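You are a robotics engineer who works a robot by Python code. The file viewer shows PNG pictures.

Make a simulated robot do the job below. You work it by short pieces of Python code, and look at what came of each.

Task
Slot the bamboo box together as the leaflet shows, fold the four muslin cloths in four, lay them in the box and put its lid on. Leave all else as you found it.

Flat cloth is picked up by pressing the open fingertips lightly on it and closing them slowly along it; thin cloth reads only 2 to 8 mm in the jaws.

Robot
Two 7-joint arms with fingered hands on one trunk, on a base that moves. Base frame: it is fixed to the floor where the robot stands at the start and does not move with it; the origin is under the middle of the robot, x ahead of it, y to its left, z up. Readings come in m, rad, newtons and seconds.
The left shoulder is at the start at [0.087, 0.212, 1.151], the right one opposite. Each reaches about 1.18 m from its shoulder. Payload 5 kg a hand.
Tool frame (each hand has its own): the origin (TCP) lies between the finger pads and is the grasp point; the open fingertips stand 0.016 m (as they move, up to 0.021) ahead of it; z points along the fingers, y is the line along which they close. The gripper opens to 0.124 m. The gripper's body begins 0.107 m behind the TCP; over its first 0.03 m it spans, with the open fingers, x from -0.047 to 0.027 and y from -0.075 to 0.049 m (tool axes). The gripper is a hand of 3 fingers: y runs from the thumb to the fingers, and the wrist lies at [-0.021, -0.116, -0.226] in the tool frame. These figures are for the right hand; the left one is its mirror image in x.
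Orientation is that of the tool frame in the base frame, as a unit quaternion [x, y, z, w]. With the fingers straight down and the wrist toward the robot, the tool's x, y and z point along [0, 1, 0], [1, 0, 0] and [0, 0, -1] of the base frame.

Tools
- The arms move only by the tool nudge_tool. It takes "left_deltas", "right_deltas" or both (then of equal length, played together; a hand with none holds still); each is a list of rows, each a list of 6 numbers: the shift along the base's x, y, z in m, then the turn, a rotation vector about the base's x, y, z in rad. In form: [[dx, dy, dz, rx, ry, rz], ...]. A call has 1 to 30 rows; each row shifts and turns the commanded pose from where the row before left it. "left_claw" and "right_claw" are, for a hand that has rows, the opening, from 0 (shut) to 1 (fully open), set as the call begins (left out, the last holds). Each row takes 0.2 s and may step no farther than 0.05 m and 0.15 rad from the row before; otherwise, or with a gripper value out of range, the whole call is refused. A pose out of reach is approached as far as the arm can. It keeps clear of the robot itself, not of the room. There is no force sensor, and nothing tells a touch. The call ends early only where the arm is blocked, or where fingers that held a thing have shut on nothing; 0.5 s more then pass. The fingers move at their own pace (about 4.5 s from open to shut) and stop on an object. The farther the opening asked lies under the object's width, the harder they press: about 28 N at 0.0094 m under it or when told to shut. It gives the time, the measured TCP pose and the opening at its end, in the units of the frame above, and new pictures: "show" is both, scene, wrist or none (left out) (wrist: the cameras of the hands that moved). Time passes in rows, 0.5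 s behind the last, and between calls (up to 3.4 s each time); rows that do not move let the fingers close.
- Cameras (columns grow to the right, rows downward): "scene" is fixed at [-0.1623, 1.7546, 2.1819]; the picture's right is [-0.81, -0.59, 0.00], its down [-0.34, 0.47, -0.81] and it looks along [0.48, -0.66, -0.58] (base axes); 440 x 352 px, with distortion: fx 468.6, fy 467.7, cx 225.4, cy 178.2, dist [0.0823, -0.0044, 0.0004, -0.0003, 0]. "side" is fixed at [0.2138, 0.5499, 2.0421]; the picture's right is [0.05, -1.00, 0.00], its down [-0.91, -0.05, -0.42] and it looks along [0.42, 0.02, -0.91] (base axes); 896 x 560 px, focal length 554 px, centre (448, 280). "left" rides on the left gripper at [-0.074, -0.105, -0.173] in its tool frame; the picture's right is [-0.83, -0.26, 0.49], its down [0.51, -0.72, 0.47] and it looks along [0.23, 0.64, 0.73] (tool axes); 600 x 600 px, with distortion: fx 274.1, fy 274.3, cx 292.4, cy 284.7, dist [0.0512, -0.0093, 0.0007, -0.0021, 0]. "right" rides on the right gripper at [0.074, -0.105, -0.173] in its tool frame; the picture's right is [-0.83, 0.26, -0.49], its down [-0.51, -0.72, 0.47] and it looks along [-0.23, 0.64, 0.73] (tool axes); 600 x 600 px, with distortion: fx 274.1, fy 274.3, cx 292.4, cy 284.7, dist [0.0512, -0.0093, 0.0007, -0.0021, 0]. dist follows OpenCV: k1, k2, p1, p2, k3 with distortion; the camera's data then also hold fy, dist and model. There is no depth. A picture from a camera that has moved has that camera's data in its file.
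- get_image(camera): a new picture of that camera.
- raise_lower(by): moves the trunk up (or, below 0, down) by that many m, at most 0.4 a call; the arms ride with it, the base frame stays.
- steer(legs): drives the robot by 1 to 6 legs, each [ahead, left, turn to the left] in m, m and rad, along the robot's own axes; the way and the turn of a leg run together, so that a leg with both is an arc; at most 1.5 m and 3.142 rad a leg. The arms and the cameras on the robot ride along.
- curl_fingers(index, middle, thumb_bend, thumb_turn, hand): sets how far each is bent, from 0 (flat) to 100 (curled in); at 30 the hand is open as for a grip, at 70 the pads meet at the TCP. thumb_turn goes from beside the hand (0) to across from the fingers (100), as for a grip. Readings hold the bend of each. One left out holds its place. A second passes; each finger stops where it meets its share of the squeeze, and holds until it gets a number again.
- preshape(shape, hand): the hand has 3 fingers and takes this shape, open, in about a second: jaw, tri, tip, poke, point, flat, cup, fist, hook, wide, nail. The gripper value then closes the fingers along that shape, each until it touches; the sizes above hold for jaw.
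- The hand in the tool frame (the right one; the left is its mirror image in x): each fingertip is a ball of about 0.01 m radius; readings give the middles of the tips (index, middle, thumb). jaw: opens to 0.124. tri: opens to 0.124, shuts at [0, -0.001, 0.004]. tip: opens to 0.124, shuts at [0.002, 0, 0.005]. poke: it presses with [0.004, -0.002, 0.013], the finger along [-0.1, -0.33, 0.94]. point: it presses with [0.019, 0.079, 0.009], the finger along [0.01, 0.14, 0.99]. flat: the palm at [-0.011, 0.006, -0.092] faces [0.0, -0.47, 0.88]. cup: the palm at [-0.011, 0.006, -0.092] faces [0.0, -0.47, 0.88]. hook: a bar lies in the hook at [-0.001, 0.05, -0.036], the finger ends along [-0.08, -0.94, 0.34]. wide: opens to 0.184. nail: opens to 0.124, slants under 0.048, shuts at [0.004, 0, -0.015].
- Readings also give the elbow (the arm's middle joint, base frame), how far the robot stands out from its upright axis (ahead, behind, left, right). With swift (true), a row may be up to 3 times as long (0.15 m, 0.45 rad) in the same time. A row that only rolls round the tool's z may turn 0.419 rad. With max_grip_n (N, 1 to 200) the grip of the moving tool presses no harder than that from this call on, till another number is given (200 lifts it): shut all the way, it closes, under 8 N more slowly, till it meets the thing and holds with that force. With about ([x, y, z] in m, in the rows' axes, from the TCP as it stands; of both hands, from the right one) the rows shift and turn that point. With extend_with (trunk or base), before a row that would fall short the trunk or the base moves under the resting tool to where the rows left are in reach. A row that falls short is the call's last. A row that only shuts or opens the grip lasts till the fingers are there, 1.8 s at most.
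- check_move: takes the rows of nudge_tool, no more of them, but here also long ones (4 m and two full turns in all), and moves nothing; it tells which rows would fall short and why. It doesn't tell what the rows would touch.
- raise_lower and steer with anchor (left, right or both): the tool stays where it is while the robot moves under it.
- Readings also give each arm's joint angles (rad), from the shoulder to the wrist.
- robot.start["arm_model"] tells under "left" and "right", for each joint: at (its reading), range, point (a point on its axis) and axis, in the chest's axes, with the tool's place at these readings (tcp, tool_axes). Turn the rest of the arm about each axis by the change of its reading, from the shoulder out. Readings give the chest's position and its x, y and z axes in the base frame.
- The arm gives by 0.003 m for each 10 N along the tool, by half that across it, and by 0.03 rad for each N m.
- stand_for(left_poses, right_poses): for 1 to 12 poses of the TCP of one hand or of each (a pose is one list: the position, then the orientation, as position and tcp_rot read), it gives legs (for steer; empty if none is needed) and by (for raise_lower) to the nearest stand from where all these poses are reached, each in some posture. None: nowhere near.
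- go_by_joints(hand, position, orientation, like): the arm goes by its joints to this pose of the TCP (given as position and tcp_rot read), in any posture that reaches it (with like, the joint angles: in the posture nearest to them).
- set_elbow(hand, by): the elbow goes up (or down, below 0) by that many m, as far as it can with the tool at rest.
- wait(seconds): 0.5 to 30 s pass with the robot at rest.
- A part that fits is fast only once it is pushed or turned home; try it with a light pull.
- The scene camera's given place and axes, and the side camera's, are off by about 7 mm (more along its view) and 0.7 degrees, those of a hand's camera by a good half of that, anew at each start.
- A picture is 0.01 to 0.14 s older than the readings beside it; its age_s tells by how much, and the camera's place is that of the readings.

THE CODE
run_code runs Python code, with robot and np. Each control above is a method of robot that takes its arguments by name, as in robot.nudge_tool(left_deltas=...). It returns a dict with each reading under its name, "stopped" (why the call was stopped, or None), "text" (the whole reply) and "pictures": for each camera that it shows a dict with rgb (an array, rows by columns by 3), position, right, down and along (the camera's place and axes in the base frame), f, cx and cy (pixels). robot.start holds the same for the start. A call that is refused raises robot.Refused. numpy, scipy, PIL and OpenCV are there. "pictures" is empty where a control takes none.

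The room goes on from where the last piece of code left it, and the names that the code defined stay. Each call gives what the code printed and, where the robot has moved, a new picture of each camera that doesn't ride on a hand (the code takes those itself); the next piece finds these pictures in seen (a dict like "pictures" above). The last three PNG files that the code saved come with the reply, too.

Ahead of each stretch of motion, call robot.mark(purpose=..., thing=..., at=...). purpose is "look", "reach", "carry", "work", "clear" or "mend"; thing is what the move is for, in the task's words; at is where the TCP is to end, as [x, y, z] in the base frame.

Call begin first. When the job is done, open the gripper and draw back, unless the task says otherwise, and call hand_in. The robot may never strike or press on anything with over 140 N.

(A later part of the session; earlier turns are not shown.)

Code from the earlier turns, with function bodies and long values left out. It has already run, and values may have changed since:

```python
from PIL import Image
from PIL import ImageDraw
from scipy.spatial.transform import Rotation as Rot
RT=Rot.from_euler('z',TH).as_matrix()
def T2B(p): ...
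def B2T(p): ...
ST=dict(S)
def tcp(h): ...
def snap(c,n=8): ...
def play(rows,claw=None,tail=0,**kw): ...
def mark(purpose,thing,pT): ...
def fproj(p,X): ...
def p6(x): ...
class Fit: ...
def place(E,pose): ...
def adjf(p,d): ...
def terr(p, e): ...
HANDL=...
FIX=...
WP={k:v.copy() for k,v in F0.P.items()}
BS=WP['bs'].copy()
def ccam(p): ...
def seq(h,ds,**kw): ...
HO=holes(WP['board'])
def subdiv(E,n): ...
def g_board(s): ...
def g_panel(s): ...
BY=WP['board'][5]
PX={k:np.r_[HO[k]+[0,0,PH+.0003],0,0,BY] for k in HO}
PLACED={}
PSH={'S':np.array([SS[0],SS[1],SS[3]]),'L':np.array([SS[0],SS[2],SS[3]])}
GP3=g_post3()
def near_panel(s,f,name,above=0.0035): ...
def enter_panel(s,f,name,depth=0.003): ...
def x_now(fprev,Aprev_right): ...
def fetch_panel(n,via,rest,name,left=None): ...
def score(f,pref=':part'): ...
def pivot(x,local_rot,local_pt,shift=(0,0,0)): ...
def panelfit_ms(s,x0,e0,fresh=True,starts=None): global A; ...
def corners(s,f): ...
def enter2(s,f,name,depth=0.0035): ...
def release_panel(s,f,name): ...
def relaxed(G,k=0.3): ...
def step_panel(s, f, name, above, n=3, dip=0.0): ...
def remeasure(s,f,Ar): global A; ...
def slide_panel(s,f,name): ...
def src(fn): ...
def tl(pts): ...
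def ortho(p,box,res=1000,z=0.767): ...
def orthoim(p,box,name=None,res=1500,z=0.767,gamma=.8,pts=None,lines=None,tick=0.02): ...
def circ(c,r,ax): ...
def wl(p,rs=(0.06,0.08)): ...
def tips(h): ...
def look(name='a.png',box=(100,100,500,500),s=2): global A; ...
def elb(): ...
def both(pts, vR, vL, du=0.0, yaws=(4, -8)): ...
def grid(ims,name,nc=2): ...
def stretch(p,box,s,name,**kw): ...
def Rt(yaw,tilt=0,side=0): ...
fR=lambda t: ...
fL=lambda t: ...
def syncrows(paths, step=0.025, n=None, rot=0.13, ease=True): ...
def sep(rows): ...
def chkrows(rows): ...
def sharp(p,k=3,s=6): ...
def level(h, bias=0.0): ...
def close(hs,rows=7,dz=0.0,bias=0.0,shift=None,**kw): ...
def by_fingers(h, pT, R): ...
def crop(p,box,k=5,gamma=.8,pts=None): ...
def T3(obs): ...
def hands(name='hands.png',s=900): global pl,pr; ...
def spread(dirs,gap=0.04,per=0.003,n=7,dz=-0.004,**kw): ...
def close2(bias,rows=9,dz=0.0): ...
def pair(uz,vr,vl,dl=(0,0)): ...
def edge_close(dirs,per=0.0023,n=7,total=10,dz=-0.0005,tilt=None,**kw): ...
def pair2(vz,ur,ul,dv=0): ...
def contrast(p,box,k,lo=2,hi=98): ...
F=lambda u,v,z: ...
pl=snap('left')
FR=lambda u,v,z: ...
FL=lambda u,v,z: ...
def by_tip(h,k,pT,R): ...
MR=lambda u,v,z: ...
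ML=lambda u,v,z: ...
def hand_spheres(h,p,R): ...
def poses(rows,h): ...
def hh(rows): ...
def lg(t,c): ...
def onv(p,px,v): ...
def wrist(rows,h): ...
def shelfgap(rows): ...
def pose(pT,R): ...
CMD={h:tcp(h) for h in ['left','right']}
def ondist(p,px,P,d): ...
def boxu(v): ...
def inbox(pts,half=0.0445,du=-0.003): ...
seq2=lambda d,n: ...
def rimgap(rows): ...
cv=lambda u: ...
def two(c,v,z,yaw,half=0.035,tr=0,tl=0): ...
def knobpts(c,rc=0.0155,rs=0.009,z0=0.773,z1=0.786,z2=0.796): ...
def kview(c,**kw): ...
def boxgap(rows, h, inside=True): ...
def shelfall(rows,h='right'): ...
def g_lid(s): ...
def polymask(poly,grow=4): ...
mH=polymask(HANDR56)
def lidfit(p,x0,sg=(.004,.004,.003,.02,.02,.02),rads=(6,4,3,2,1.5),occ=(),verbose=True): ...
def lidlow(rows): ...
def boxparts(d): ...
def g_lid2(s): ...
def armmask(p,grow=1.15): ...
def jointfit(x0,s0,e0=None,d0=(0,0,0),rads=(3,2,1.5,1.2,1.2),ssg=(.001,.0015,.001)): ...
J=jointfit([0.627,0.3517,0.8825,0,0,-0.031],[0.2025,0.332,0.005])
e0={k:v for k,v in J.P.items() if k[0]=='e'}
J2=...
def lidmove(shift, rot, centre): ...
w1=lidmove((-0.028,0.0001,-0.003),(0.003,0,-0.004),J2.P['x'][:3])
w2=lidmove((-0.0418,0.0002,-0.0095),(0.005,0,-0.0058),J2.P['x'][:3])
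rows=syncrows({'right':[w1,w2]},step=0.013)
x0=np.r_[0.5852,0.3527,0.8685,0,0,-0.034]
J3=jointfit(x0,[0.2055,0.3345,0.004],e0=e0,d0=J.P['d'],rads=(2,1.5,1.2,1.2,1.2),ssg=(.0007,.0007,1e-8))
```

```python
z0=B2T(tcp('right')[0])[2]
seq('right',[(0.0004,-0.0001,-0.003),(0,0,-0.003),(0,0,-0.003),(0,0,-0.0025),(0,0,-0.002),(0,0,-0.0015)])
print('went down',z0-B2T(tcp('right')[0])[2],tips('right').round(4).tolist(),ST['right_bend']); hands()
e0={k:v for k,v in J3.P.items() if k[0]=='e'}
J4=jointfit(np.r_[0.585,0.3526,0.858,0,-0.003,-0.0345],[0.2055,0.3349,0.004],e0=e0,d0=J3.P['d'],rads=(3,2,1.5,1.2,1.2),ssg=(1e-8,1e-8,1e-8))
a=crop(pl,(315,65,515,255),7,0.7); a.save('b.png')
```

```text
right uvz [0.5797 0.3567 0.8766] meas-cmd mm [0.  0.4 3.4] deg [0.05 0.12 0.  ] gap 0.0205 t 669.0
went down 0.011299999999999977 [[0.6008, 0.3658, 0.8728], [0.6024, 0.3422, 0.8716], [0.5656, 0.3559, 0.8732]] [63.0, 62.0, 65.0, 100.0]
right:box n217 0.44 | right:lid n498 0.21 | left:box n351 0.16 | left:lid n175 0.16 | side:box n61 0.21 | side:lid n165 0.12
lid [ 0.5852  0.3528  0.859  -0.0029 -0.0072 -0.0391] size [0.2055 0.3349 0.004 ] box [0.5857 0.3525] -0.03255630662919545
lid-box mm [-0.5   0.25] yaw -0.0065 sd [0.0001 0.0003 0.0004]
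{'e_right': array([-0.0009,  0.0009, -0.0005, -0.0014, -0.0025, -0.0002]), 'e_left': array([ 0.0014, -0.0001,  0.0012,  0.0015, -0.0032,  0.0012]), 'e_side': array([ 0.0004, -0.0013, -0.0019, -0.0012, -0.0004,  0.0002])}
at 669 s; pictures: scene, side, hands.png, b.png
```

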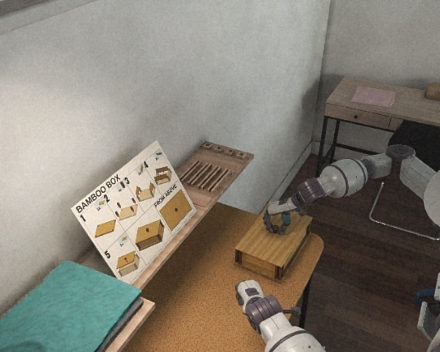

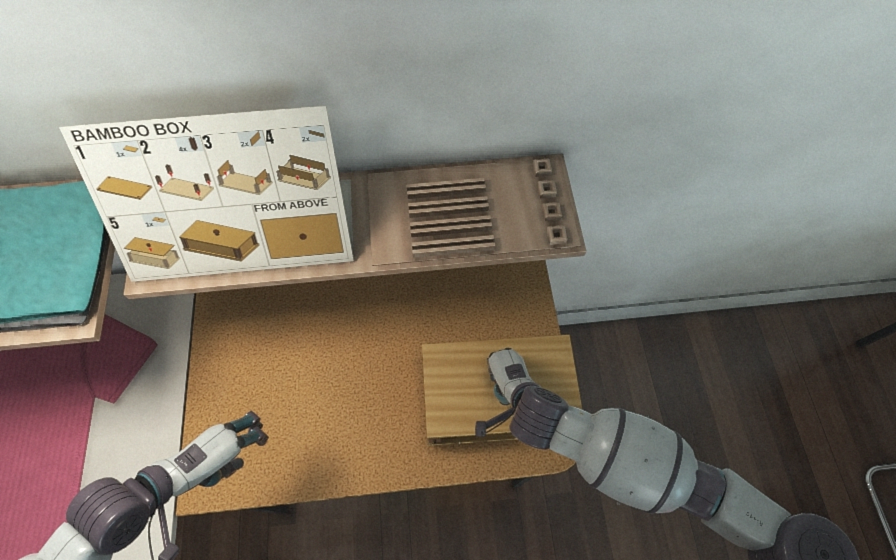

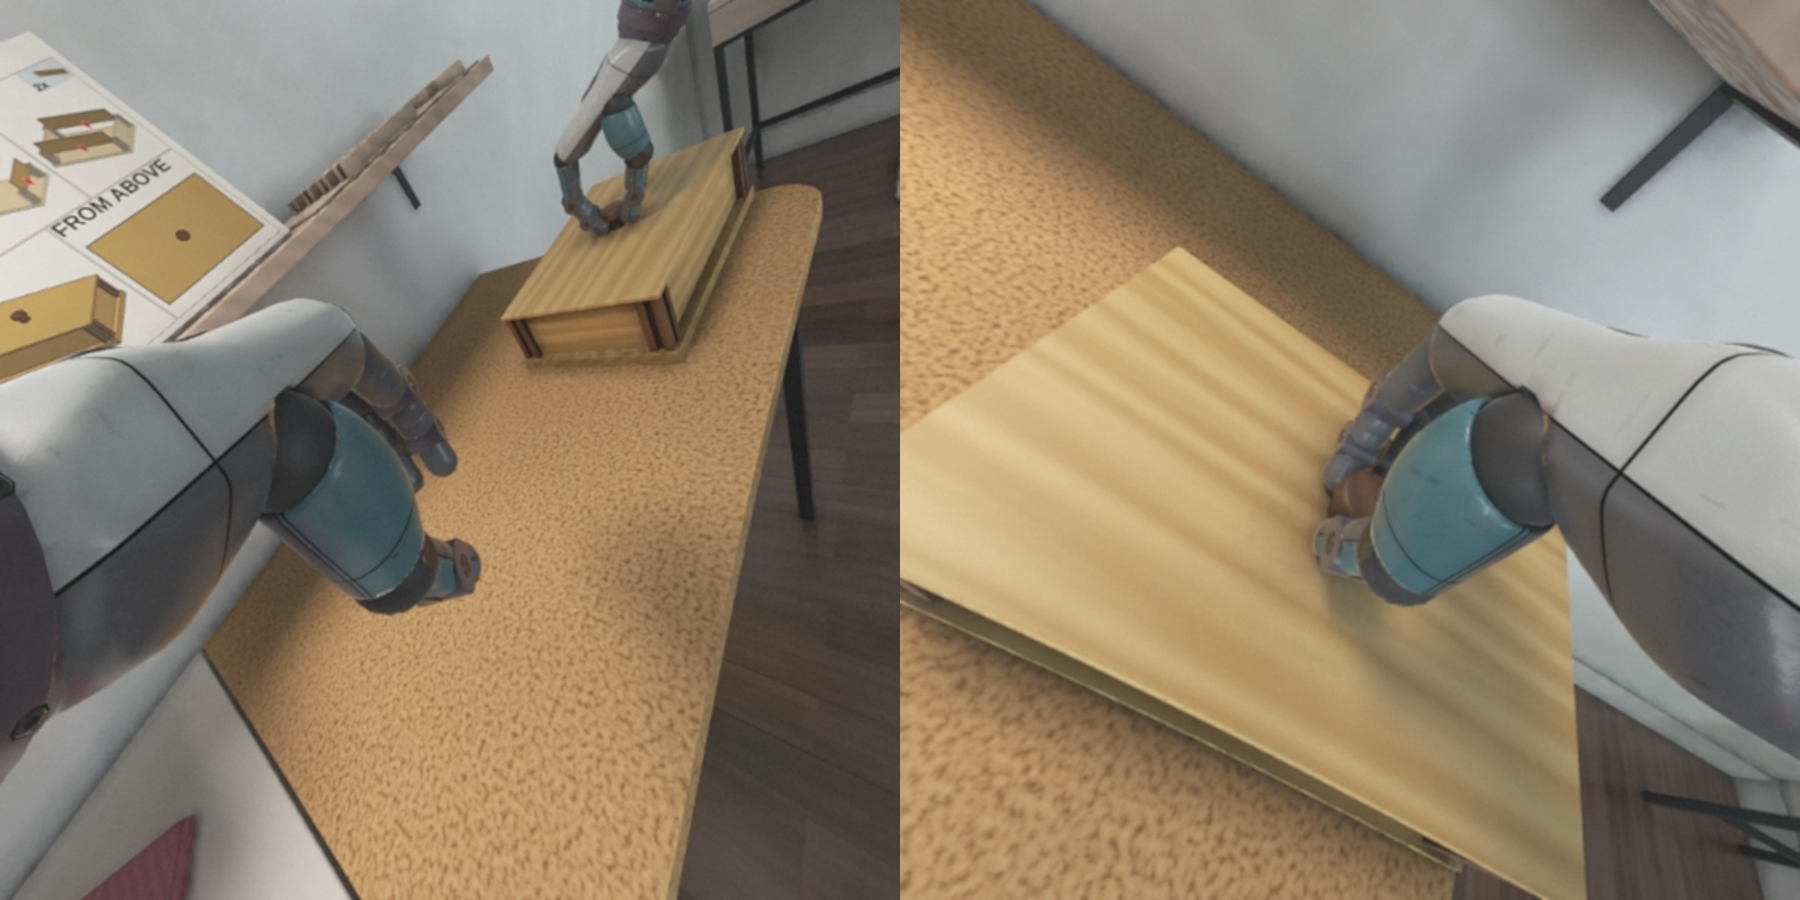

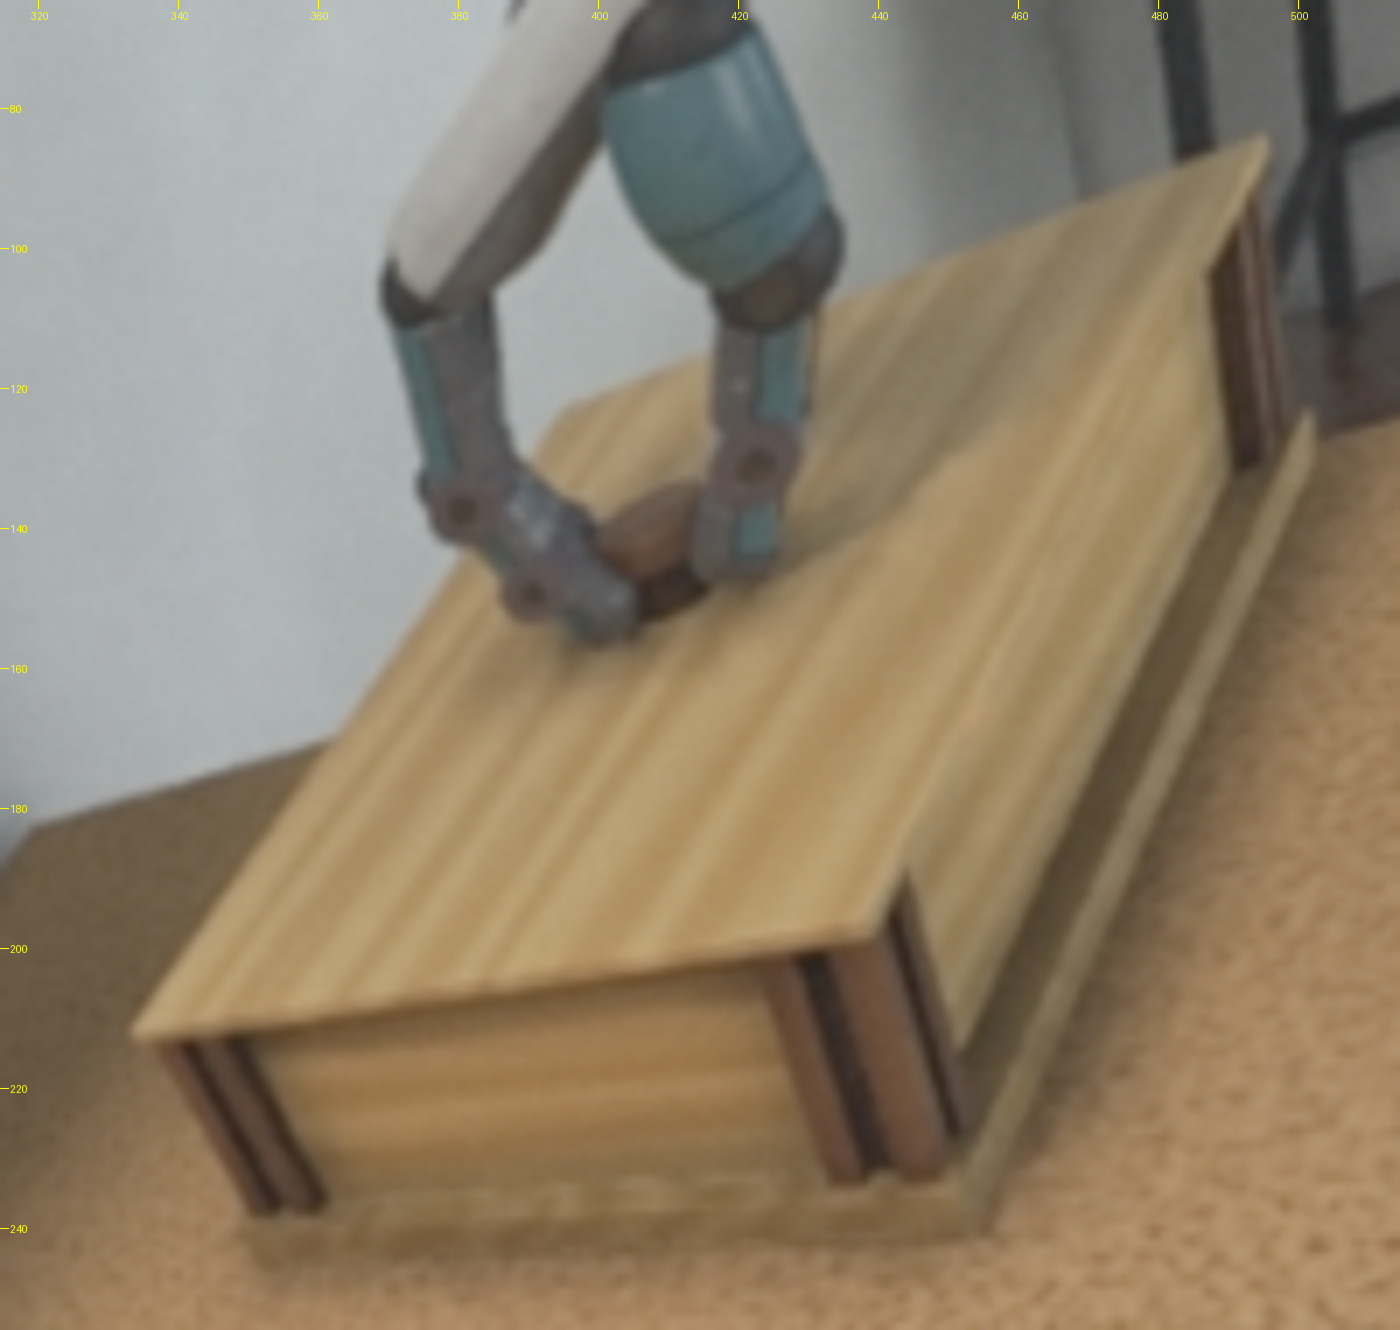

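```python
mark('work','lid',(0.580,0.3565,0.875))
pl0=pl; z1=B2T(tcp('right')[0])[2]
seq('right',[(0,0,-0.004),(0,0,-0.004),(0,0,-0.003)])
print('went down',z1-B2T(tcp('right')[0])[2],tips('right').round(4).tolist(),ST['right_bend']); hands()
J5=jointfit(J4.P['x'],[0.2055,0.3349,0.004],e0={k:v for k,v in J4.P.items() if k[0]=='e'},d0=J4.P['d'],rads=(2,1.5,1.2,1.2),ssg=(1e-8,1e-8,1e-8))
grid([crop(pl0,(325,175,465,250),7,0.7),crop(pl,(325,175,465,250),7,0.7),crop(pl0,(440,70,520,145),12,0.7),crop(pl,(440,70,520,145),12,0.7)],'b.png',2)
```

```text
right uvz [0.5794 0.357  0.8764] meas-cmd mm [-0.2  0.6 14.2] deg [ 0.2  -0.05  0.  ] gap 0.0211 t 669.9
went down 0.000200000000000089 [[0.6005, 0.3661, 0.8727], [0.6008, 0.3418, 0.8725], [0.5654, 0.3562, 0.873]] [63.0, 62.0, 65.0, 100.0]
right:box n221 0.46 | right:lid n495 0.23 | left:box n356 0.18 | left:lid n165 0.16 | side:box n60 0.21 | side:lid n167 0.14
lid [ 0.5851  0.3529  0.8591 -0.0032 -0.0077 -0.0394] size [0.2055 0.3349 0.004 ] box [0.5857 0.3526] -0.03256243253087493
lid-box mm [-0.58  0.26] yaw -0.0069 sd [0.0001 0.0003 0.0004]
{'e_right': array([-0.0007,  0.0007, -0.0002, -0.0017, -0.0029, -0.0004]), 'e_left': array([ 0.0015, -0.0002,  0.0013,  0.0011, -0.0032,  0.0011]), 'e_side': array([ 0.0003, -0.0012, -0.0021, -0.001 , -0.0002,  0.0004])}
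at 670 s; pictures: scene, side, hands.png, b.png
```

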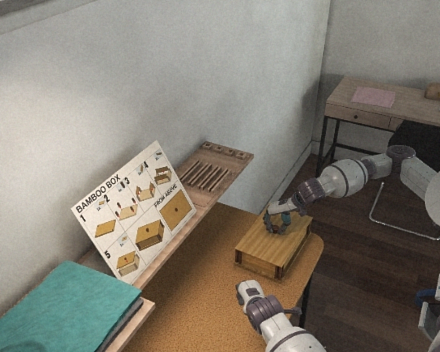

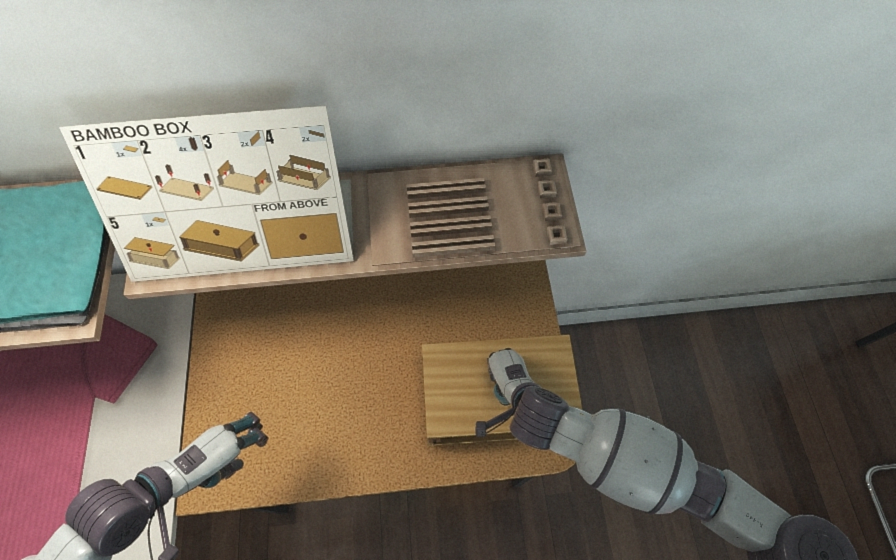

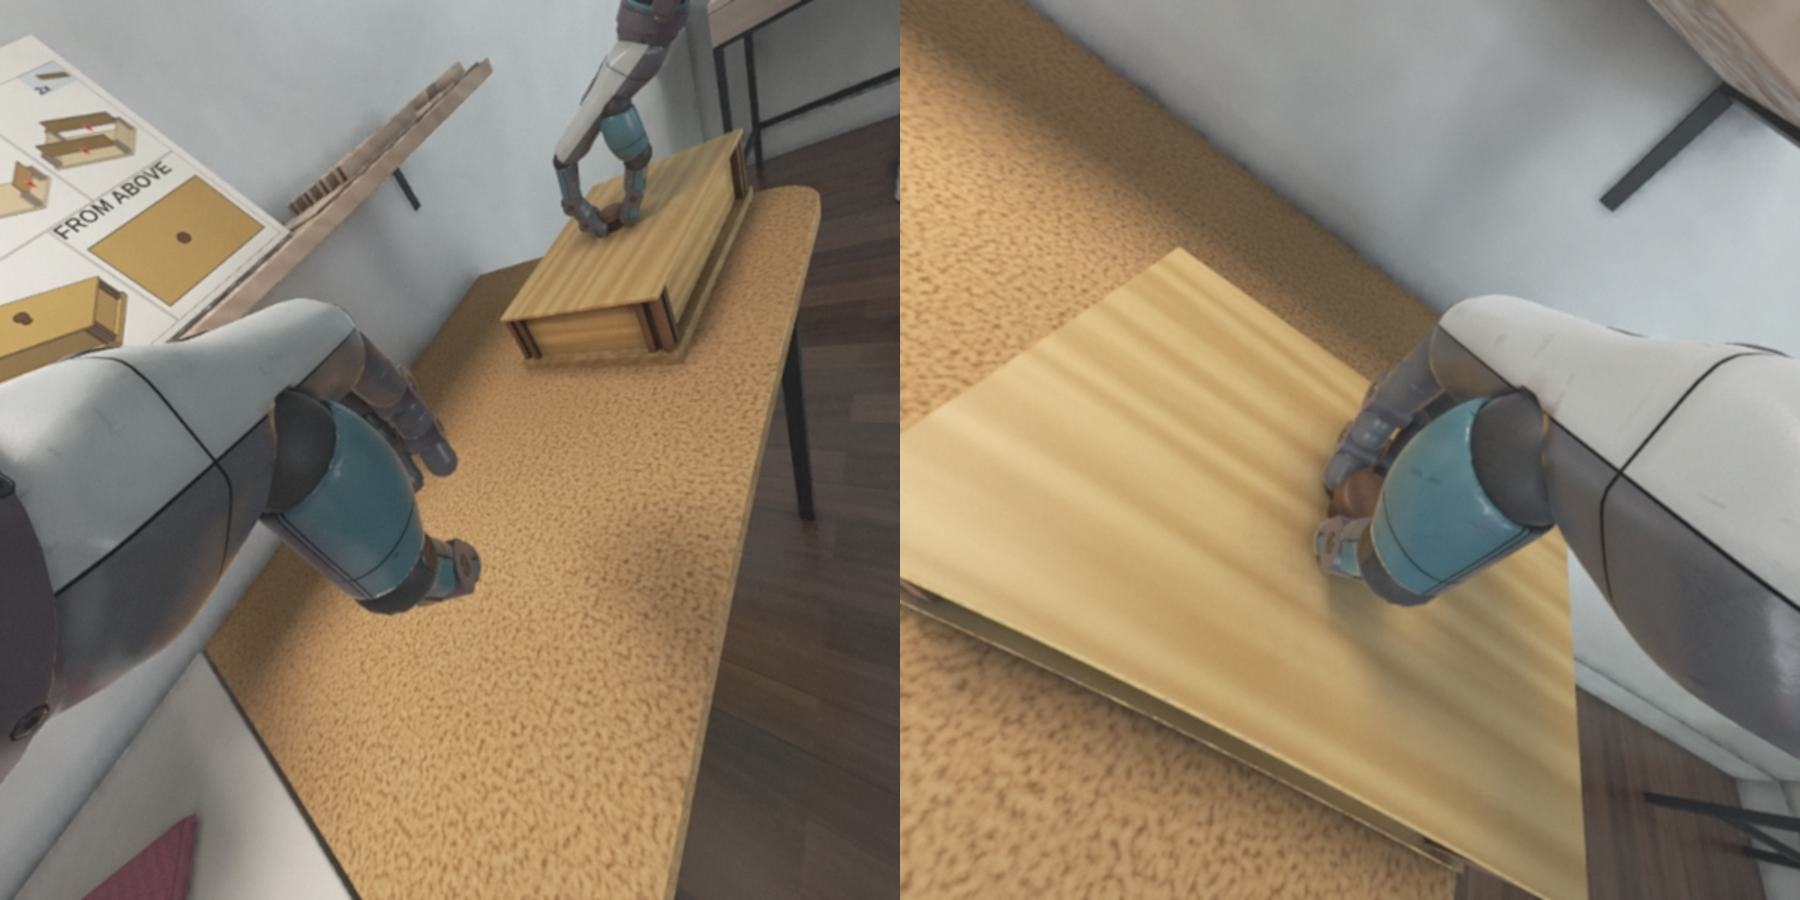

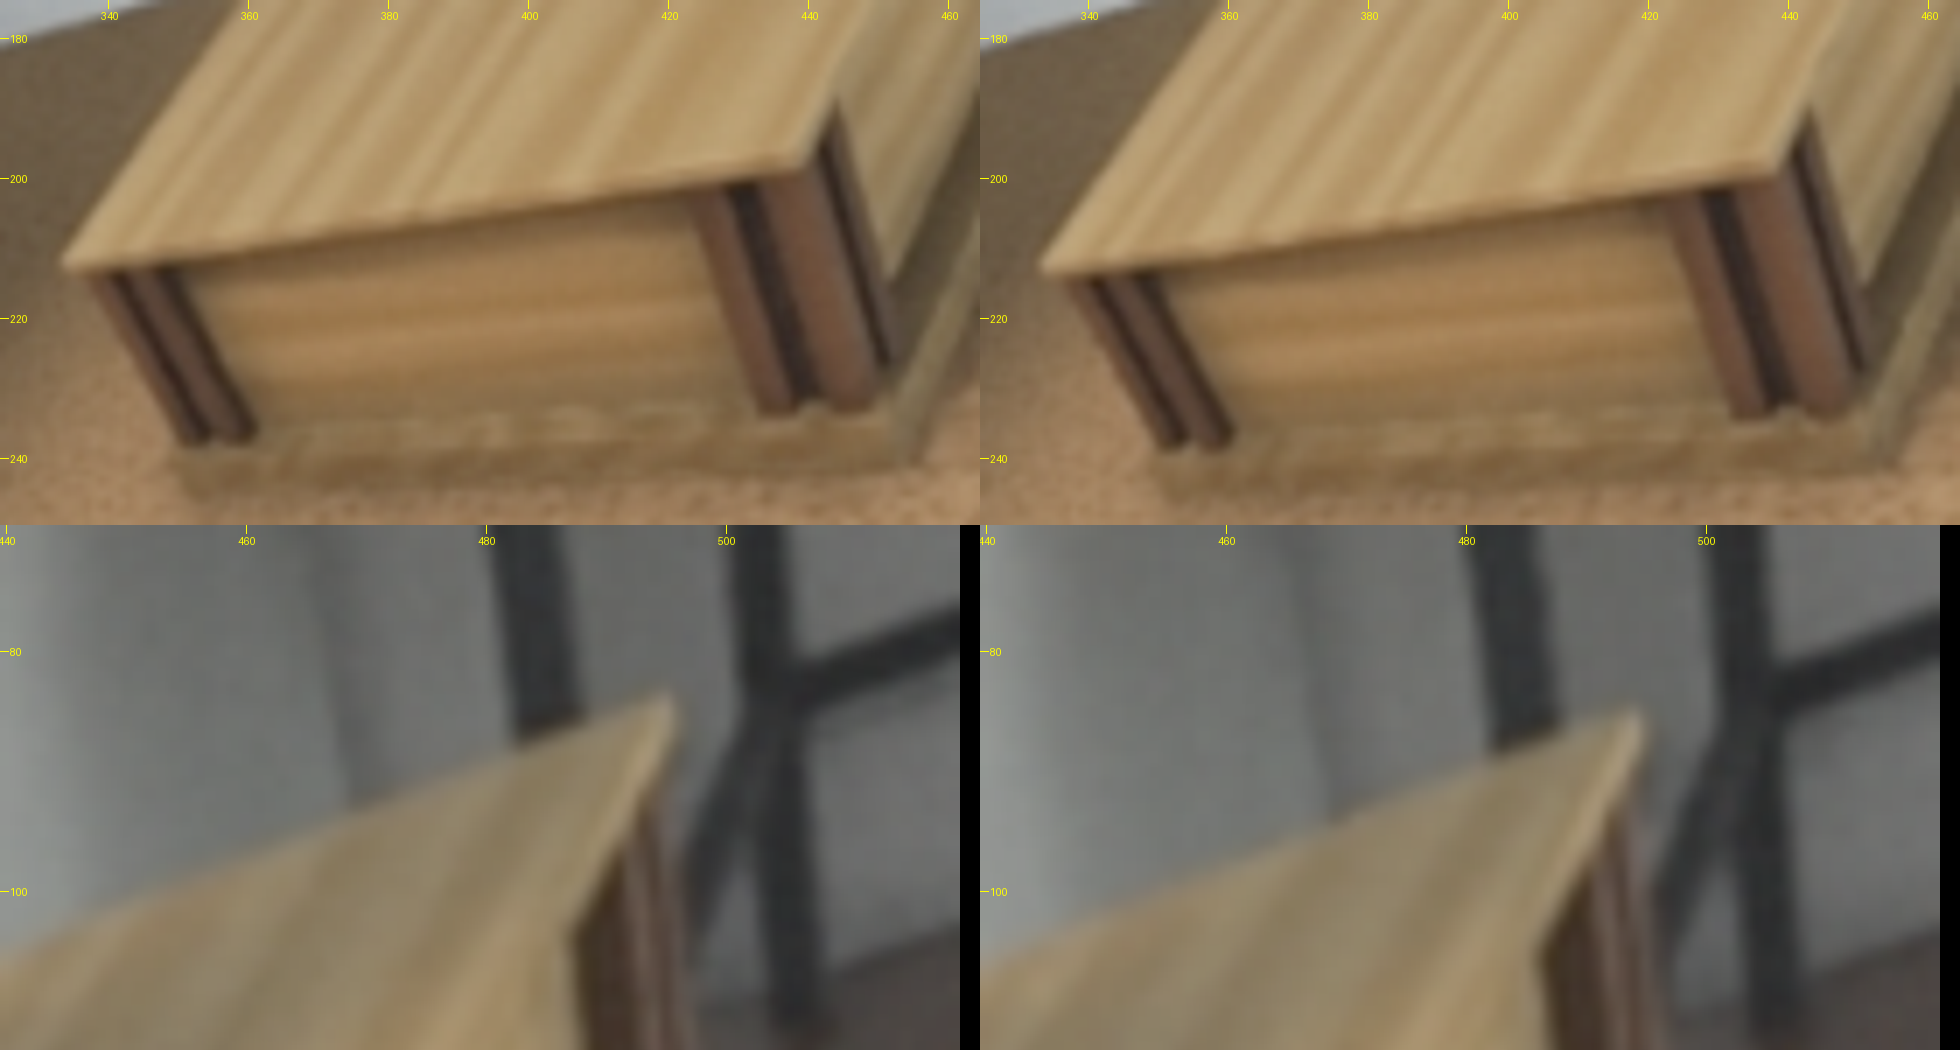

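```python
def g_sil(s,cam,pose):
    # only the outline edges: top edge on far sides, bottom edge on sides that face the camera
    a,b,t=s[0]/2,s[1]/2,s[2]; C=[(a,b),(-a,b),(-a,-b),(a,-b)]; N=[(0,1),(-1,0),(0,-1),(1,0)]
    c=(cam['position']-pose[0])@pose[1]; E=[]
    for i in range(4):
        face=(c[0]-C[i][0])*N[i][0]+(c[1]-C[i][1])*N[i][1]>0; z=-t if face else 0
        E.append(((*C[i],z),(*C[(i+1)%4],z)))
    return subdiv(E,[4,6,4,6])
sets={'table':({'right':lg(658.2,'right'),'left':lg(658.2,'left'),'side':lg(658.2,'side')},[0.825,0.3548,0.774,0,0,0.036]),
      'off':({c:lg(666.0,c) for c in('right','left','side')},[0.6268,0.3525,0.879,-0.004,0,-0.029]),
      'hover':({c:lg(667.4,c) for c in('right','left','side')},[0.585,0.3527,0.870,0,-0.003,-0.035]),
      'on':({c:lg(669.0,c) for c in('right','left','side')},[0.5852,0.3528,0.859,0,-0.003,-0.037])}
def armmask2(p,pr_):
    cam=ccam(p); h,w=p['rgb'].shape[:2]; im=Image.new('L',(w,h),0); d=ImageDraw.Draw(im)
    Q,r=hand_spheres('right',pr_['tp'],pr_['tR']); wr=Q[2]; el=T2B((0.30,0.06,1.07))
    Q=np.r_[Q,[wr+(el-wr)*t for t in np.linspace(0,1,14)]]; r=np.r_[r,np.full(14,0.095)]
    for q,rr in zip(Q,r):
        z=(q-cam['position'])@np.array(cam['along'])
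        if z<0.1: continue
        c=fproj(cam,q[None])[0]; R_=1.1*rr*cam['f']/z*(np.linalg.norm(q-cam['position'])/z)+1; d.ellipse([c[0]-R_,c[1]-R_,c[0]+R_,c[1]+R_],fill=255)
    return np.array(im)>0
F_=Fit(); F_.par('s',[0.2045,0.334,0.005],[.002,.002,.002]); F_.par('d',[-0.0005,0,0],[.001,.001,.003]); F_.par('e_side',np.zeros(6),np.repeat((.0025,.004),3))
for k,(A_,x0) in sets.items():
    F_.par(k,x0,[.003,.003,.003,.01,.01,.01] if k!='table' else [.003,.003,.003,1e-8,1e-8,.01])
    occ=lambda P,k=k:[(p6(P[k]),g_lid(P['s']*[0.995,0.995,0.9])[1])]+[(a,B) for a,E,B in boxparts(P['d'])]
    for c,p in A_.items():
        cam=ccam(p); en='e_side' if c=='side' else 'e_'+c+k
        if c!='side': F_.par(en,J3.P['e_'+c],np.repeat((.002,.003),3))
        camf=lambda P,cam=cam,c=c,en=en:terr(cam,P[en]) if c!='side' else adjf(cam,P[en])
        m={'right':mH,'left':polymask(HANDL)|armmask2(A_['left'],A_['right']),'side':armmask2(A_['side'],A_['right'])}[c]
        if not(c=='right' and k in('hover','on')): F_.term(k+c+':box',camf,lambda P:np.concatenate([place(E,a) for a,E,B in boxparts(P['d'])]),occ,m)
        F_.term(k+c+':lid',camf,lambda P,k=k,cam=cam:place(g_sil(P['s'],cam,p6(P[k])),p6(P[k])),(lambda P,occ=occ:occ(P)[1:]+FIX),m)
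F_.run((2.5,2,1.5,1.2,1.2))
for k in ['s','d']+list(sets): print(k,F_.P[k],F_.sd[k])
F_.draw('tableleft',(270,100,520,265),7,'a.png',gamma=0.7); F_.draw('onleft',(315,65,515,255),7,'b.png',gamma=0.7)
```

```text
tableright:box n40 0.12 | tableright:lid n349 0.19 | tableleft:box n693 0.21 | tableleft:lid n51 0.57 | tableside:box n361 0.20 | tableside:lid n46 0.14 | offright:box n409 0.13 | offright:lid n356 0.10 | offleft:box n521 0.22 | offleft:lid n138 0.10 | offside:box n120 0.20 | offside:lid n114 0.13 | hoverright:lid n356 0.09 | hoverleft:box n433 0.18 | hoverleft:lid n143 0.12 | hoverside:box n72 0.20 | hoverside:lid n113 0.13 | onright:lid n355 0.09 | onleft:box n354 0.16 | onleft:lid n133 0.13 | onside:box n68 0.15 | onside:lid n114 0.13
s [0.2049 0.3348 0.0047] [0.0003 0.0005 0.0004]
d [-0.0006 -0.0001 -0.0002] [0.0006 0.0005 0.0009]
table [0.8245 0.3557 0.7753 0.     0.     0.0395] [0.0006 0.0007 0.0006 0.     0.     0.0015]
off [ 0.6266  0.3527  0.8789 -0.0018  0.0029 -0.0279] [0.0006 0.0006 0.0003 0.0012 0.0013 0.001 ]
hover [ 0.585   0.3526  0.8701  0.0044 -0.0073 -0.0369] [0.0006 0.0006 0.0004 0.0017 0.0021 0.0015]
on [ 0.5848  0.353   0.8593 -0.0001 -0.0043 -0.0366] [0.0006 0.0006 0.0004 0.0018 0.0022 0.0015]
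at 670 s; pictures: a.png, b.png
```

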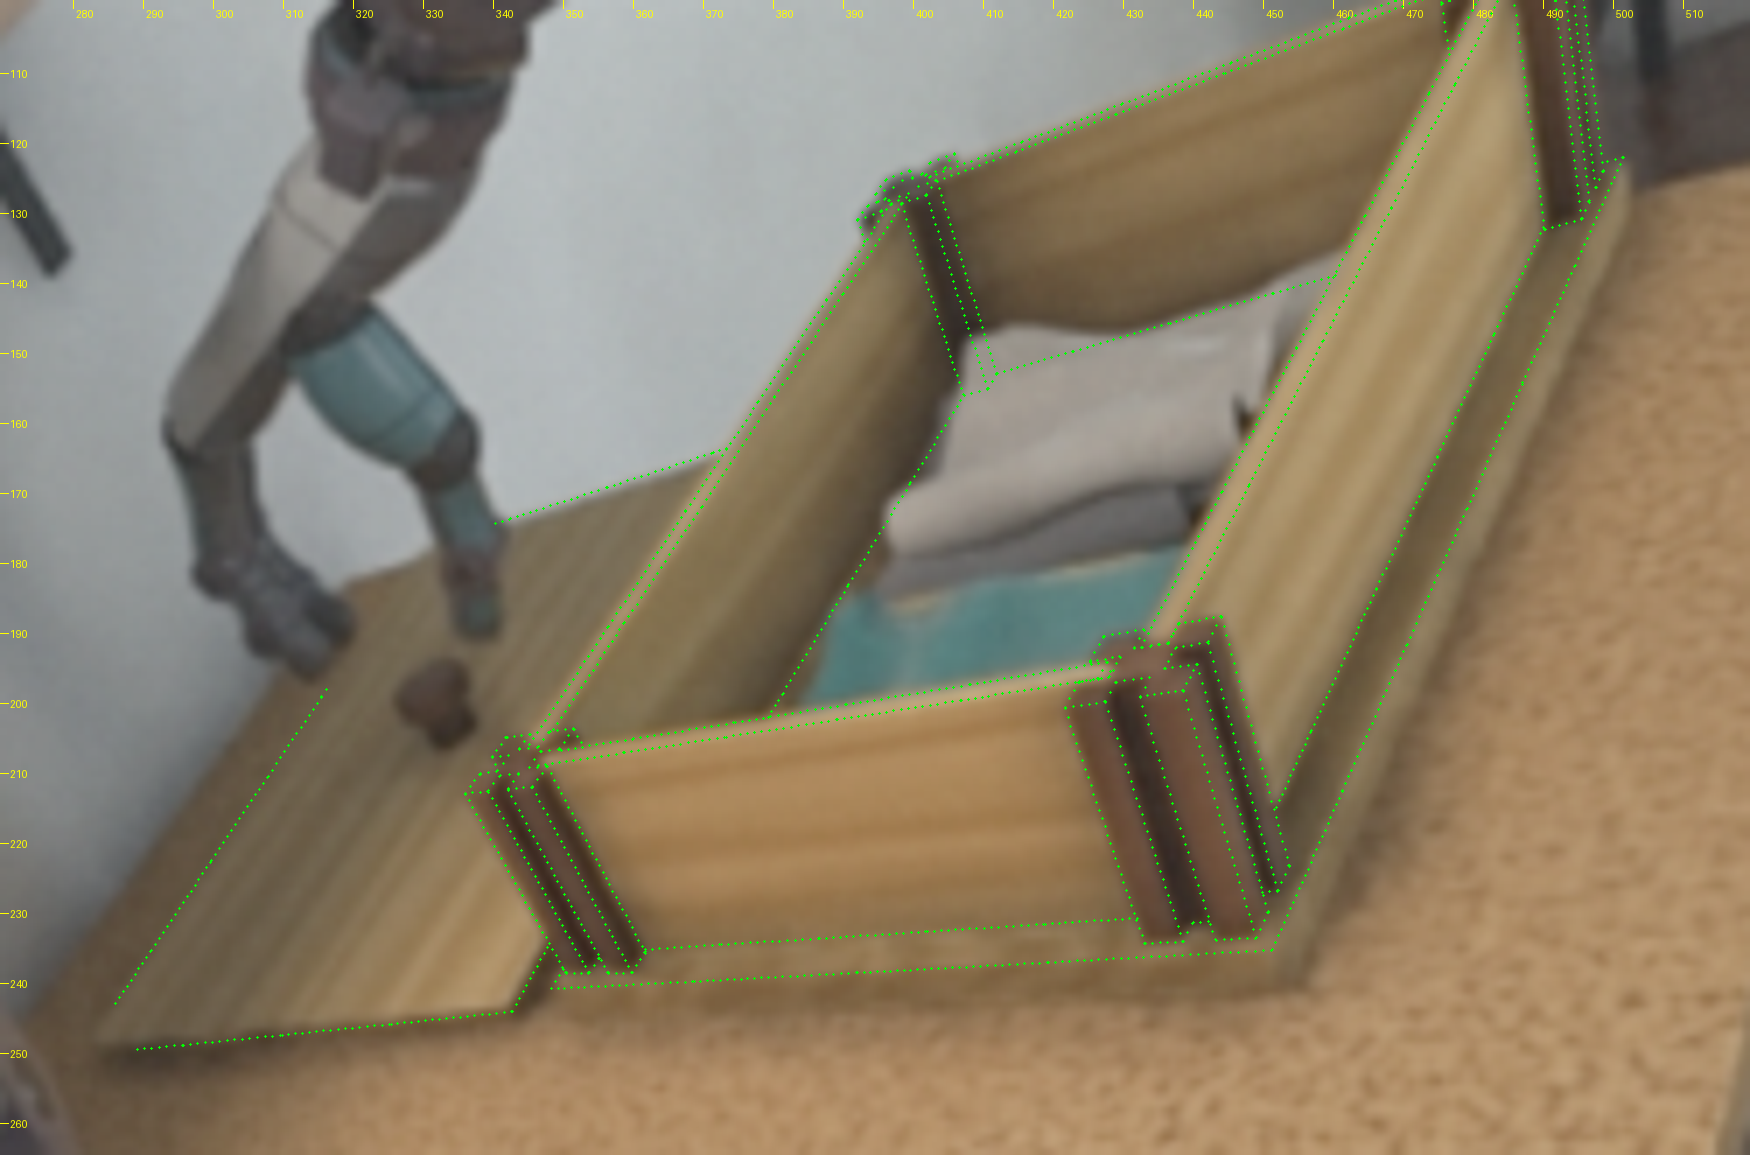

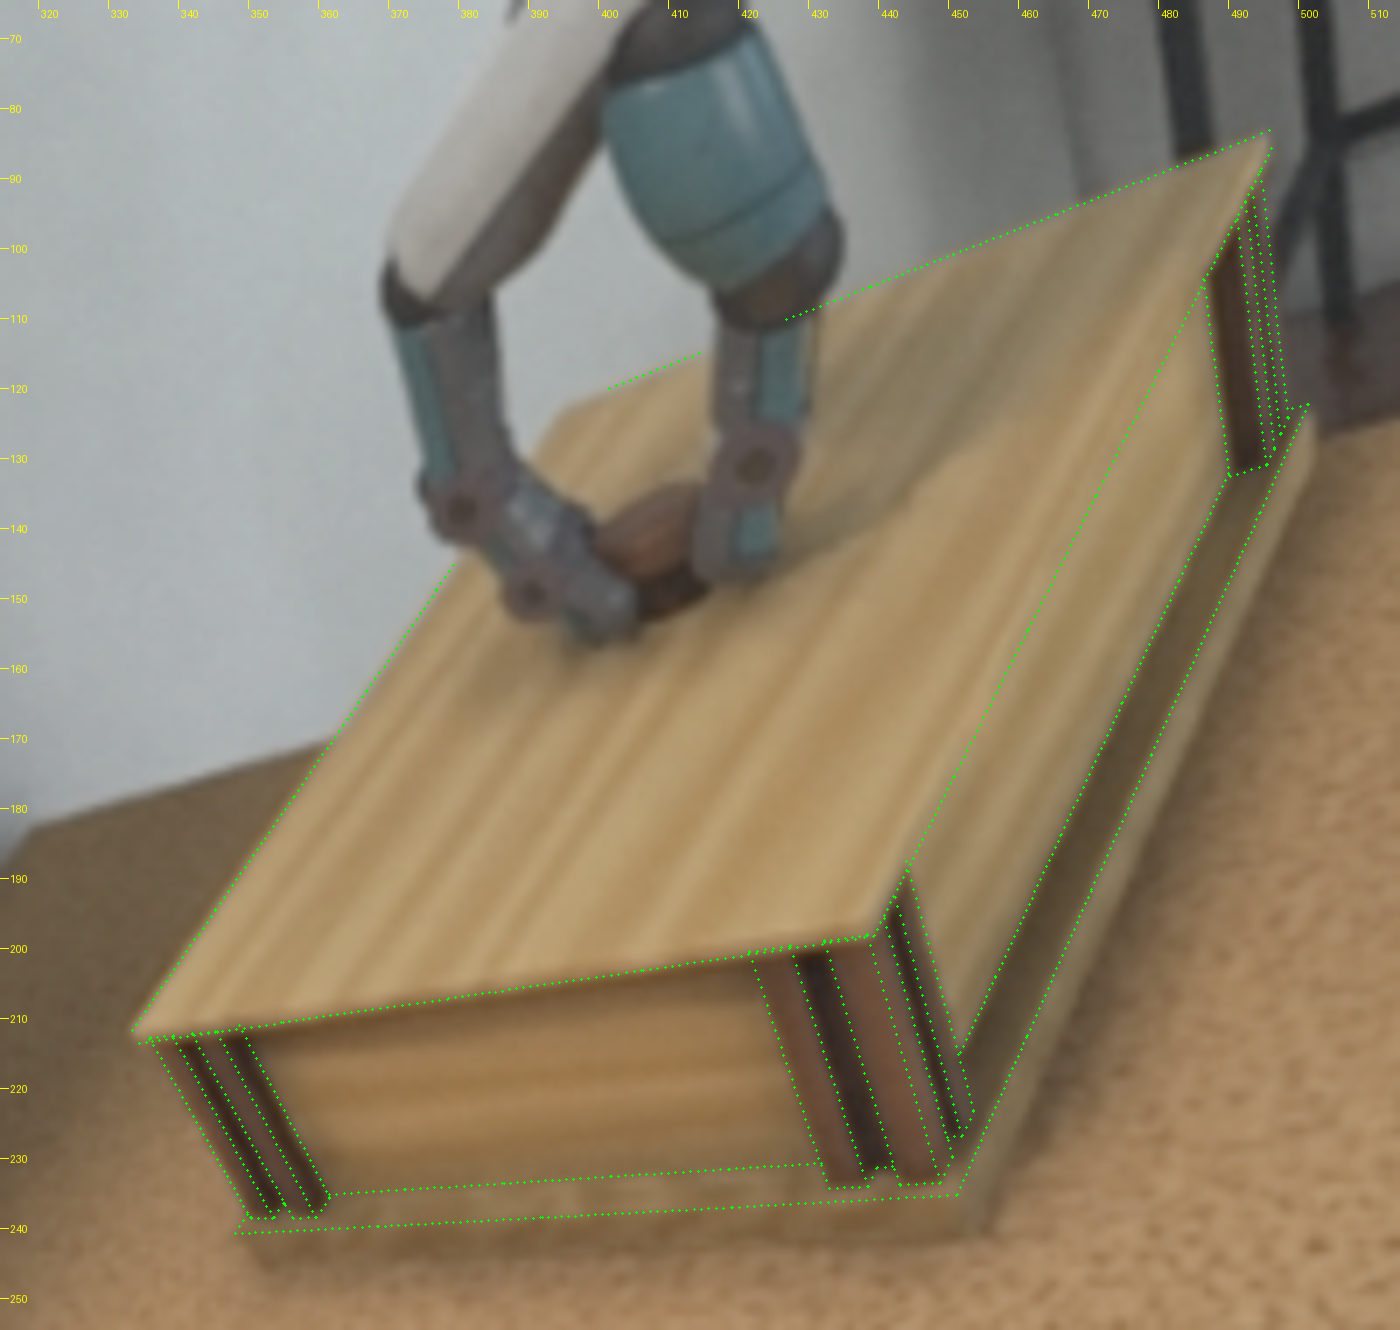

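```python
mark('clear','lid',(0.40,0.27,1.02))
seq('right',[(0,0,0.006),(0,0,0.005),(0,0,0.003)])
z=np.zeros((6,6)); z[2,2]=0.001; z[4,2]=0.001
play({'right':z},claw={'right':0.062/0.124})
print(tips('right').round(4).tolist())
if ST['right_finger_gap']>0.048:
    rows=syncrows({'right':[((0.579,0.356,0.915),CMD['right'][1]),((0.53,0.335,0.97),Rt(8,8,0)),((0.38,0.25,1.02),Rt(20,20,0))]},step=0.035)
    print(shelfall(rows),hh({'right':rows['right'],'left':np.zeros_like(rows['right'])}).min())
    if chkrows(rows): play(rows,claw={'right':0.8}); elb()
hands()
```

```text
right uvz [0.5795 0.357  0.8763] meas-cmd mm [-0.1  0.7  0.1] deg [0.28 0.03 0.  ] gap 0.0218 t 670.7
right uvz [0.5798 0.3569 0.8784] meas-cmd mm [0.2 0.5 0.2] deg [ 0.04 -0.04  0.  ] gap 0.0607 t 673.4
[[0.6194, 0.3665, 0.8743], [0.6206, 0.3423, 0.8741], [0.5387, 0.3553, 0.8738]]
[0.163 0.155 0.16  0.179 0.201 0.225 0.252 0.281 0.311 0.336 0.347] 0.374
11 rows right hand would fall short: row 11 (row 11: joint 4 at its end (1 is at the shoulder); short by 0.007 m and 0.017 rad; the last pose is in reach with the trunk moved by 0.05 m; with extend_with the robot looks for a place from which the rows are in reach)
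right fingertips at the last pose, as now bent (base frame): [[0.365, 0.334, 1.029], [0.376, 0.314, 1.029], [0.302, 0.29, 1.002]]
at 673 s; pictures: scene, side, hands.png
```

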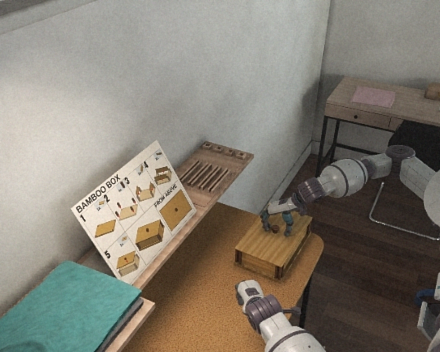

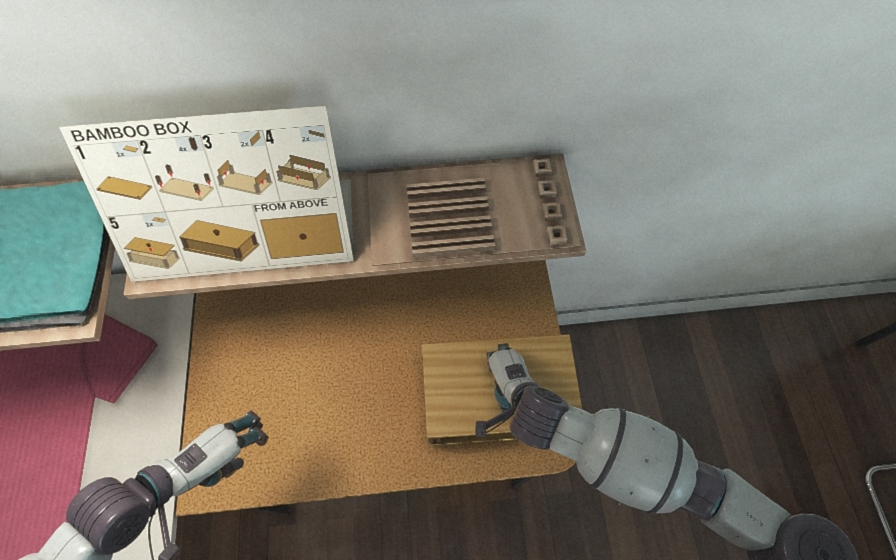

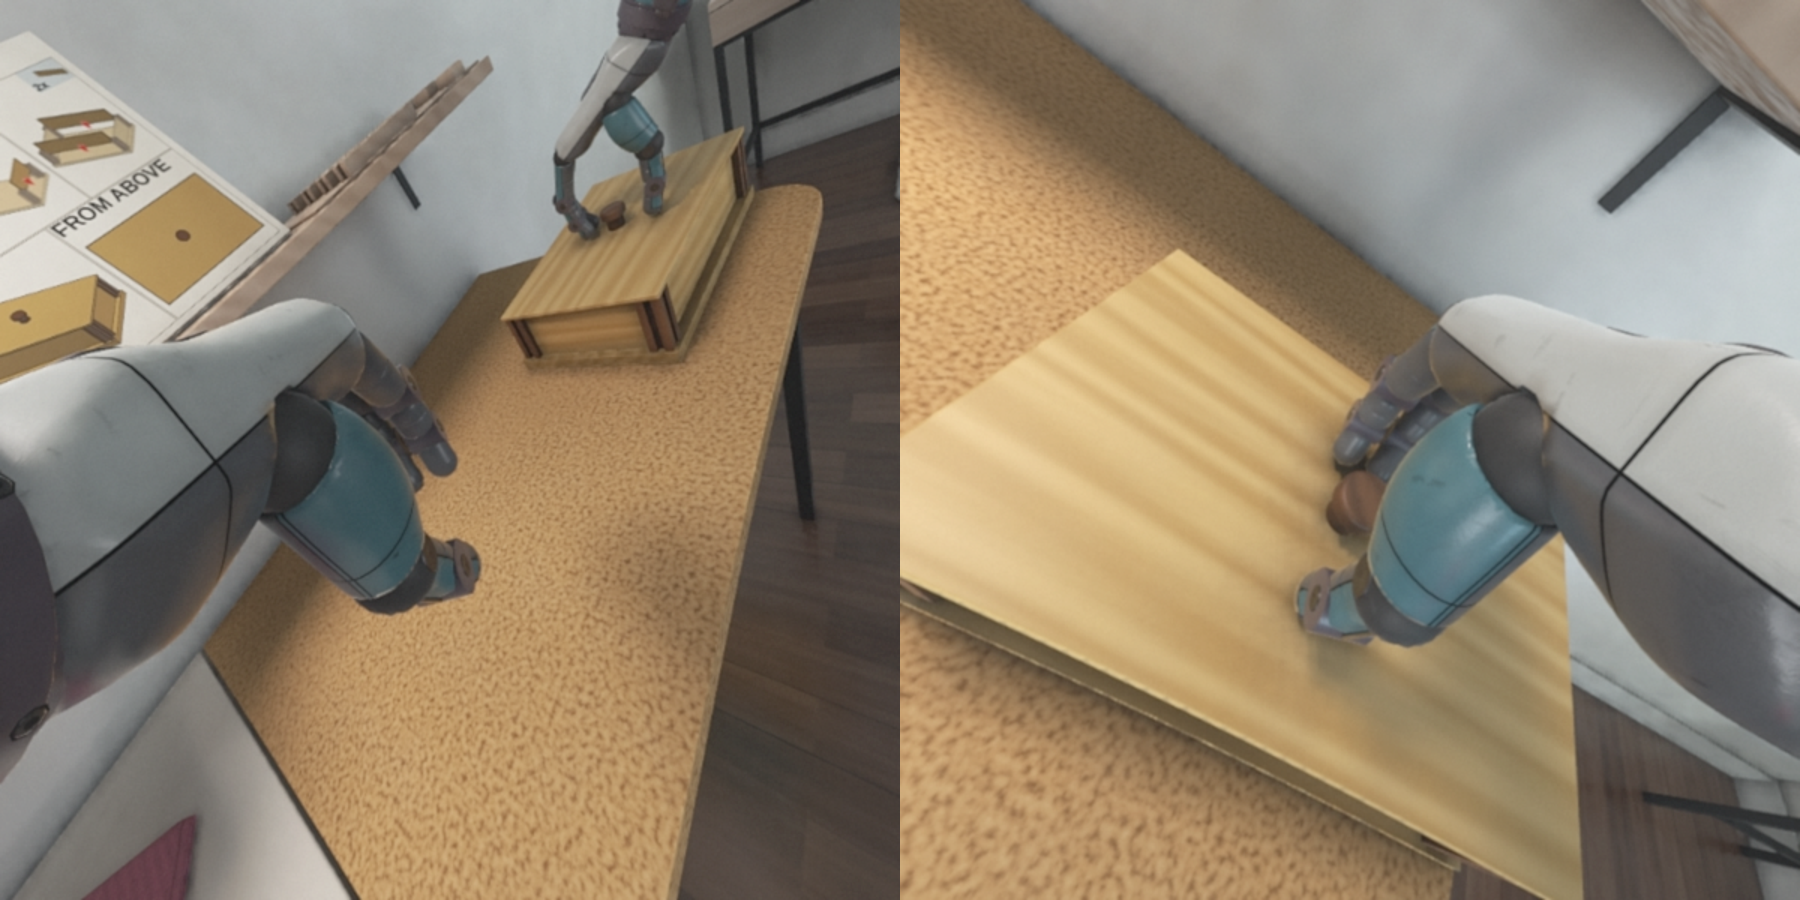

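```python
mark('clear','lid',(0.46,0.13,0.97))
rows=syncrows({'right':[((0.579,0.356,0.915),CMD['right'][1]),((0.55,0.29,0.955),Rt(12,8,0)),((0.46,0.13,0.97),Rt(35,20,0))]},step=0.035)
print(shelfall(rows))
if chkrows(rows): play(rows,claw={'right':0.8}); elb()
hands()
```

```text
[0.163 0.156 0.157 0.164 0.175 0.187 0.201 0.216 0.233 0.25  0.266 0.274]
12 rows ok
right uvz [0.4596 0.1302 0.9702] meas-cmd mm [-0.4  0.2  0.2] deg [ 0.33 -0.13  0.05] gap 0.0992 t 676.2
elbows [0.0021 1.2324 1.1601] [-0.0981 -0.1421  1.1631]
at 676 s; pictures: scene, side, hands.png
```

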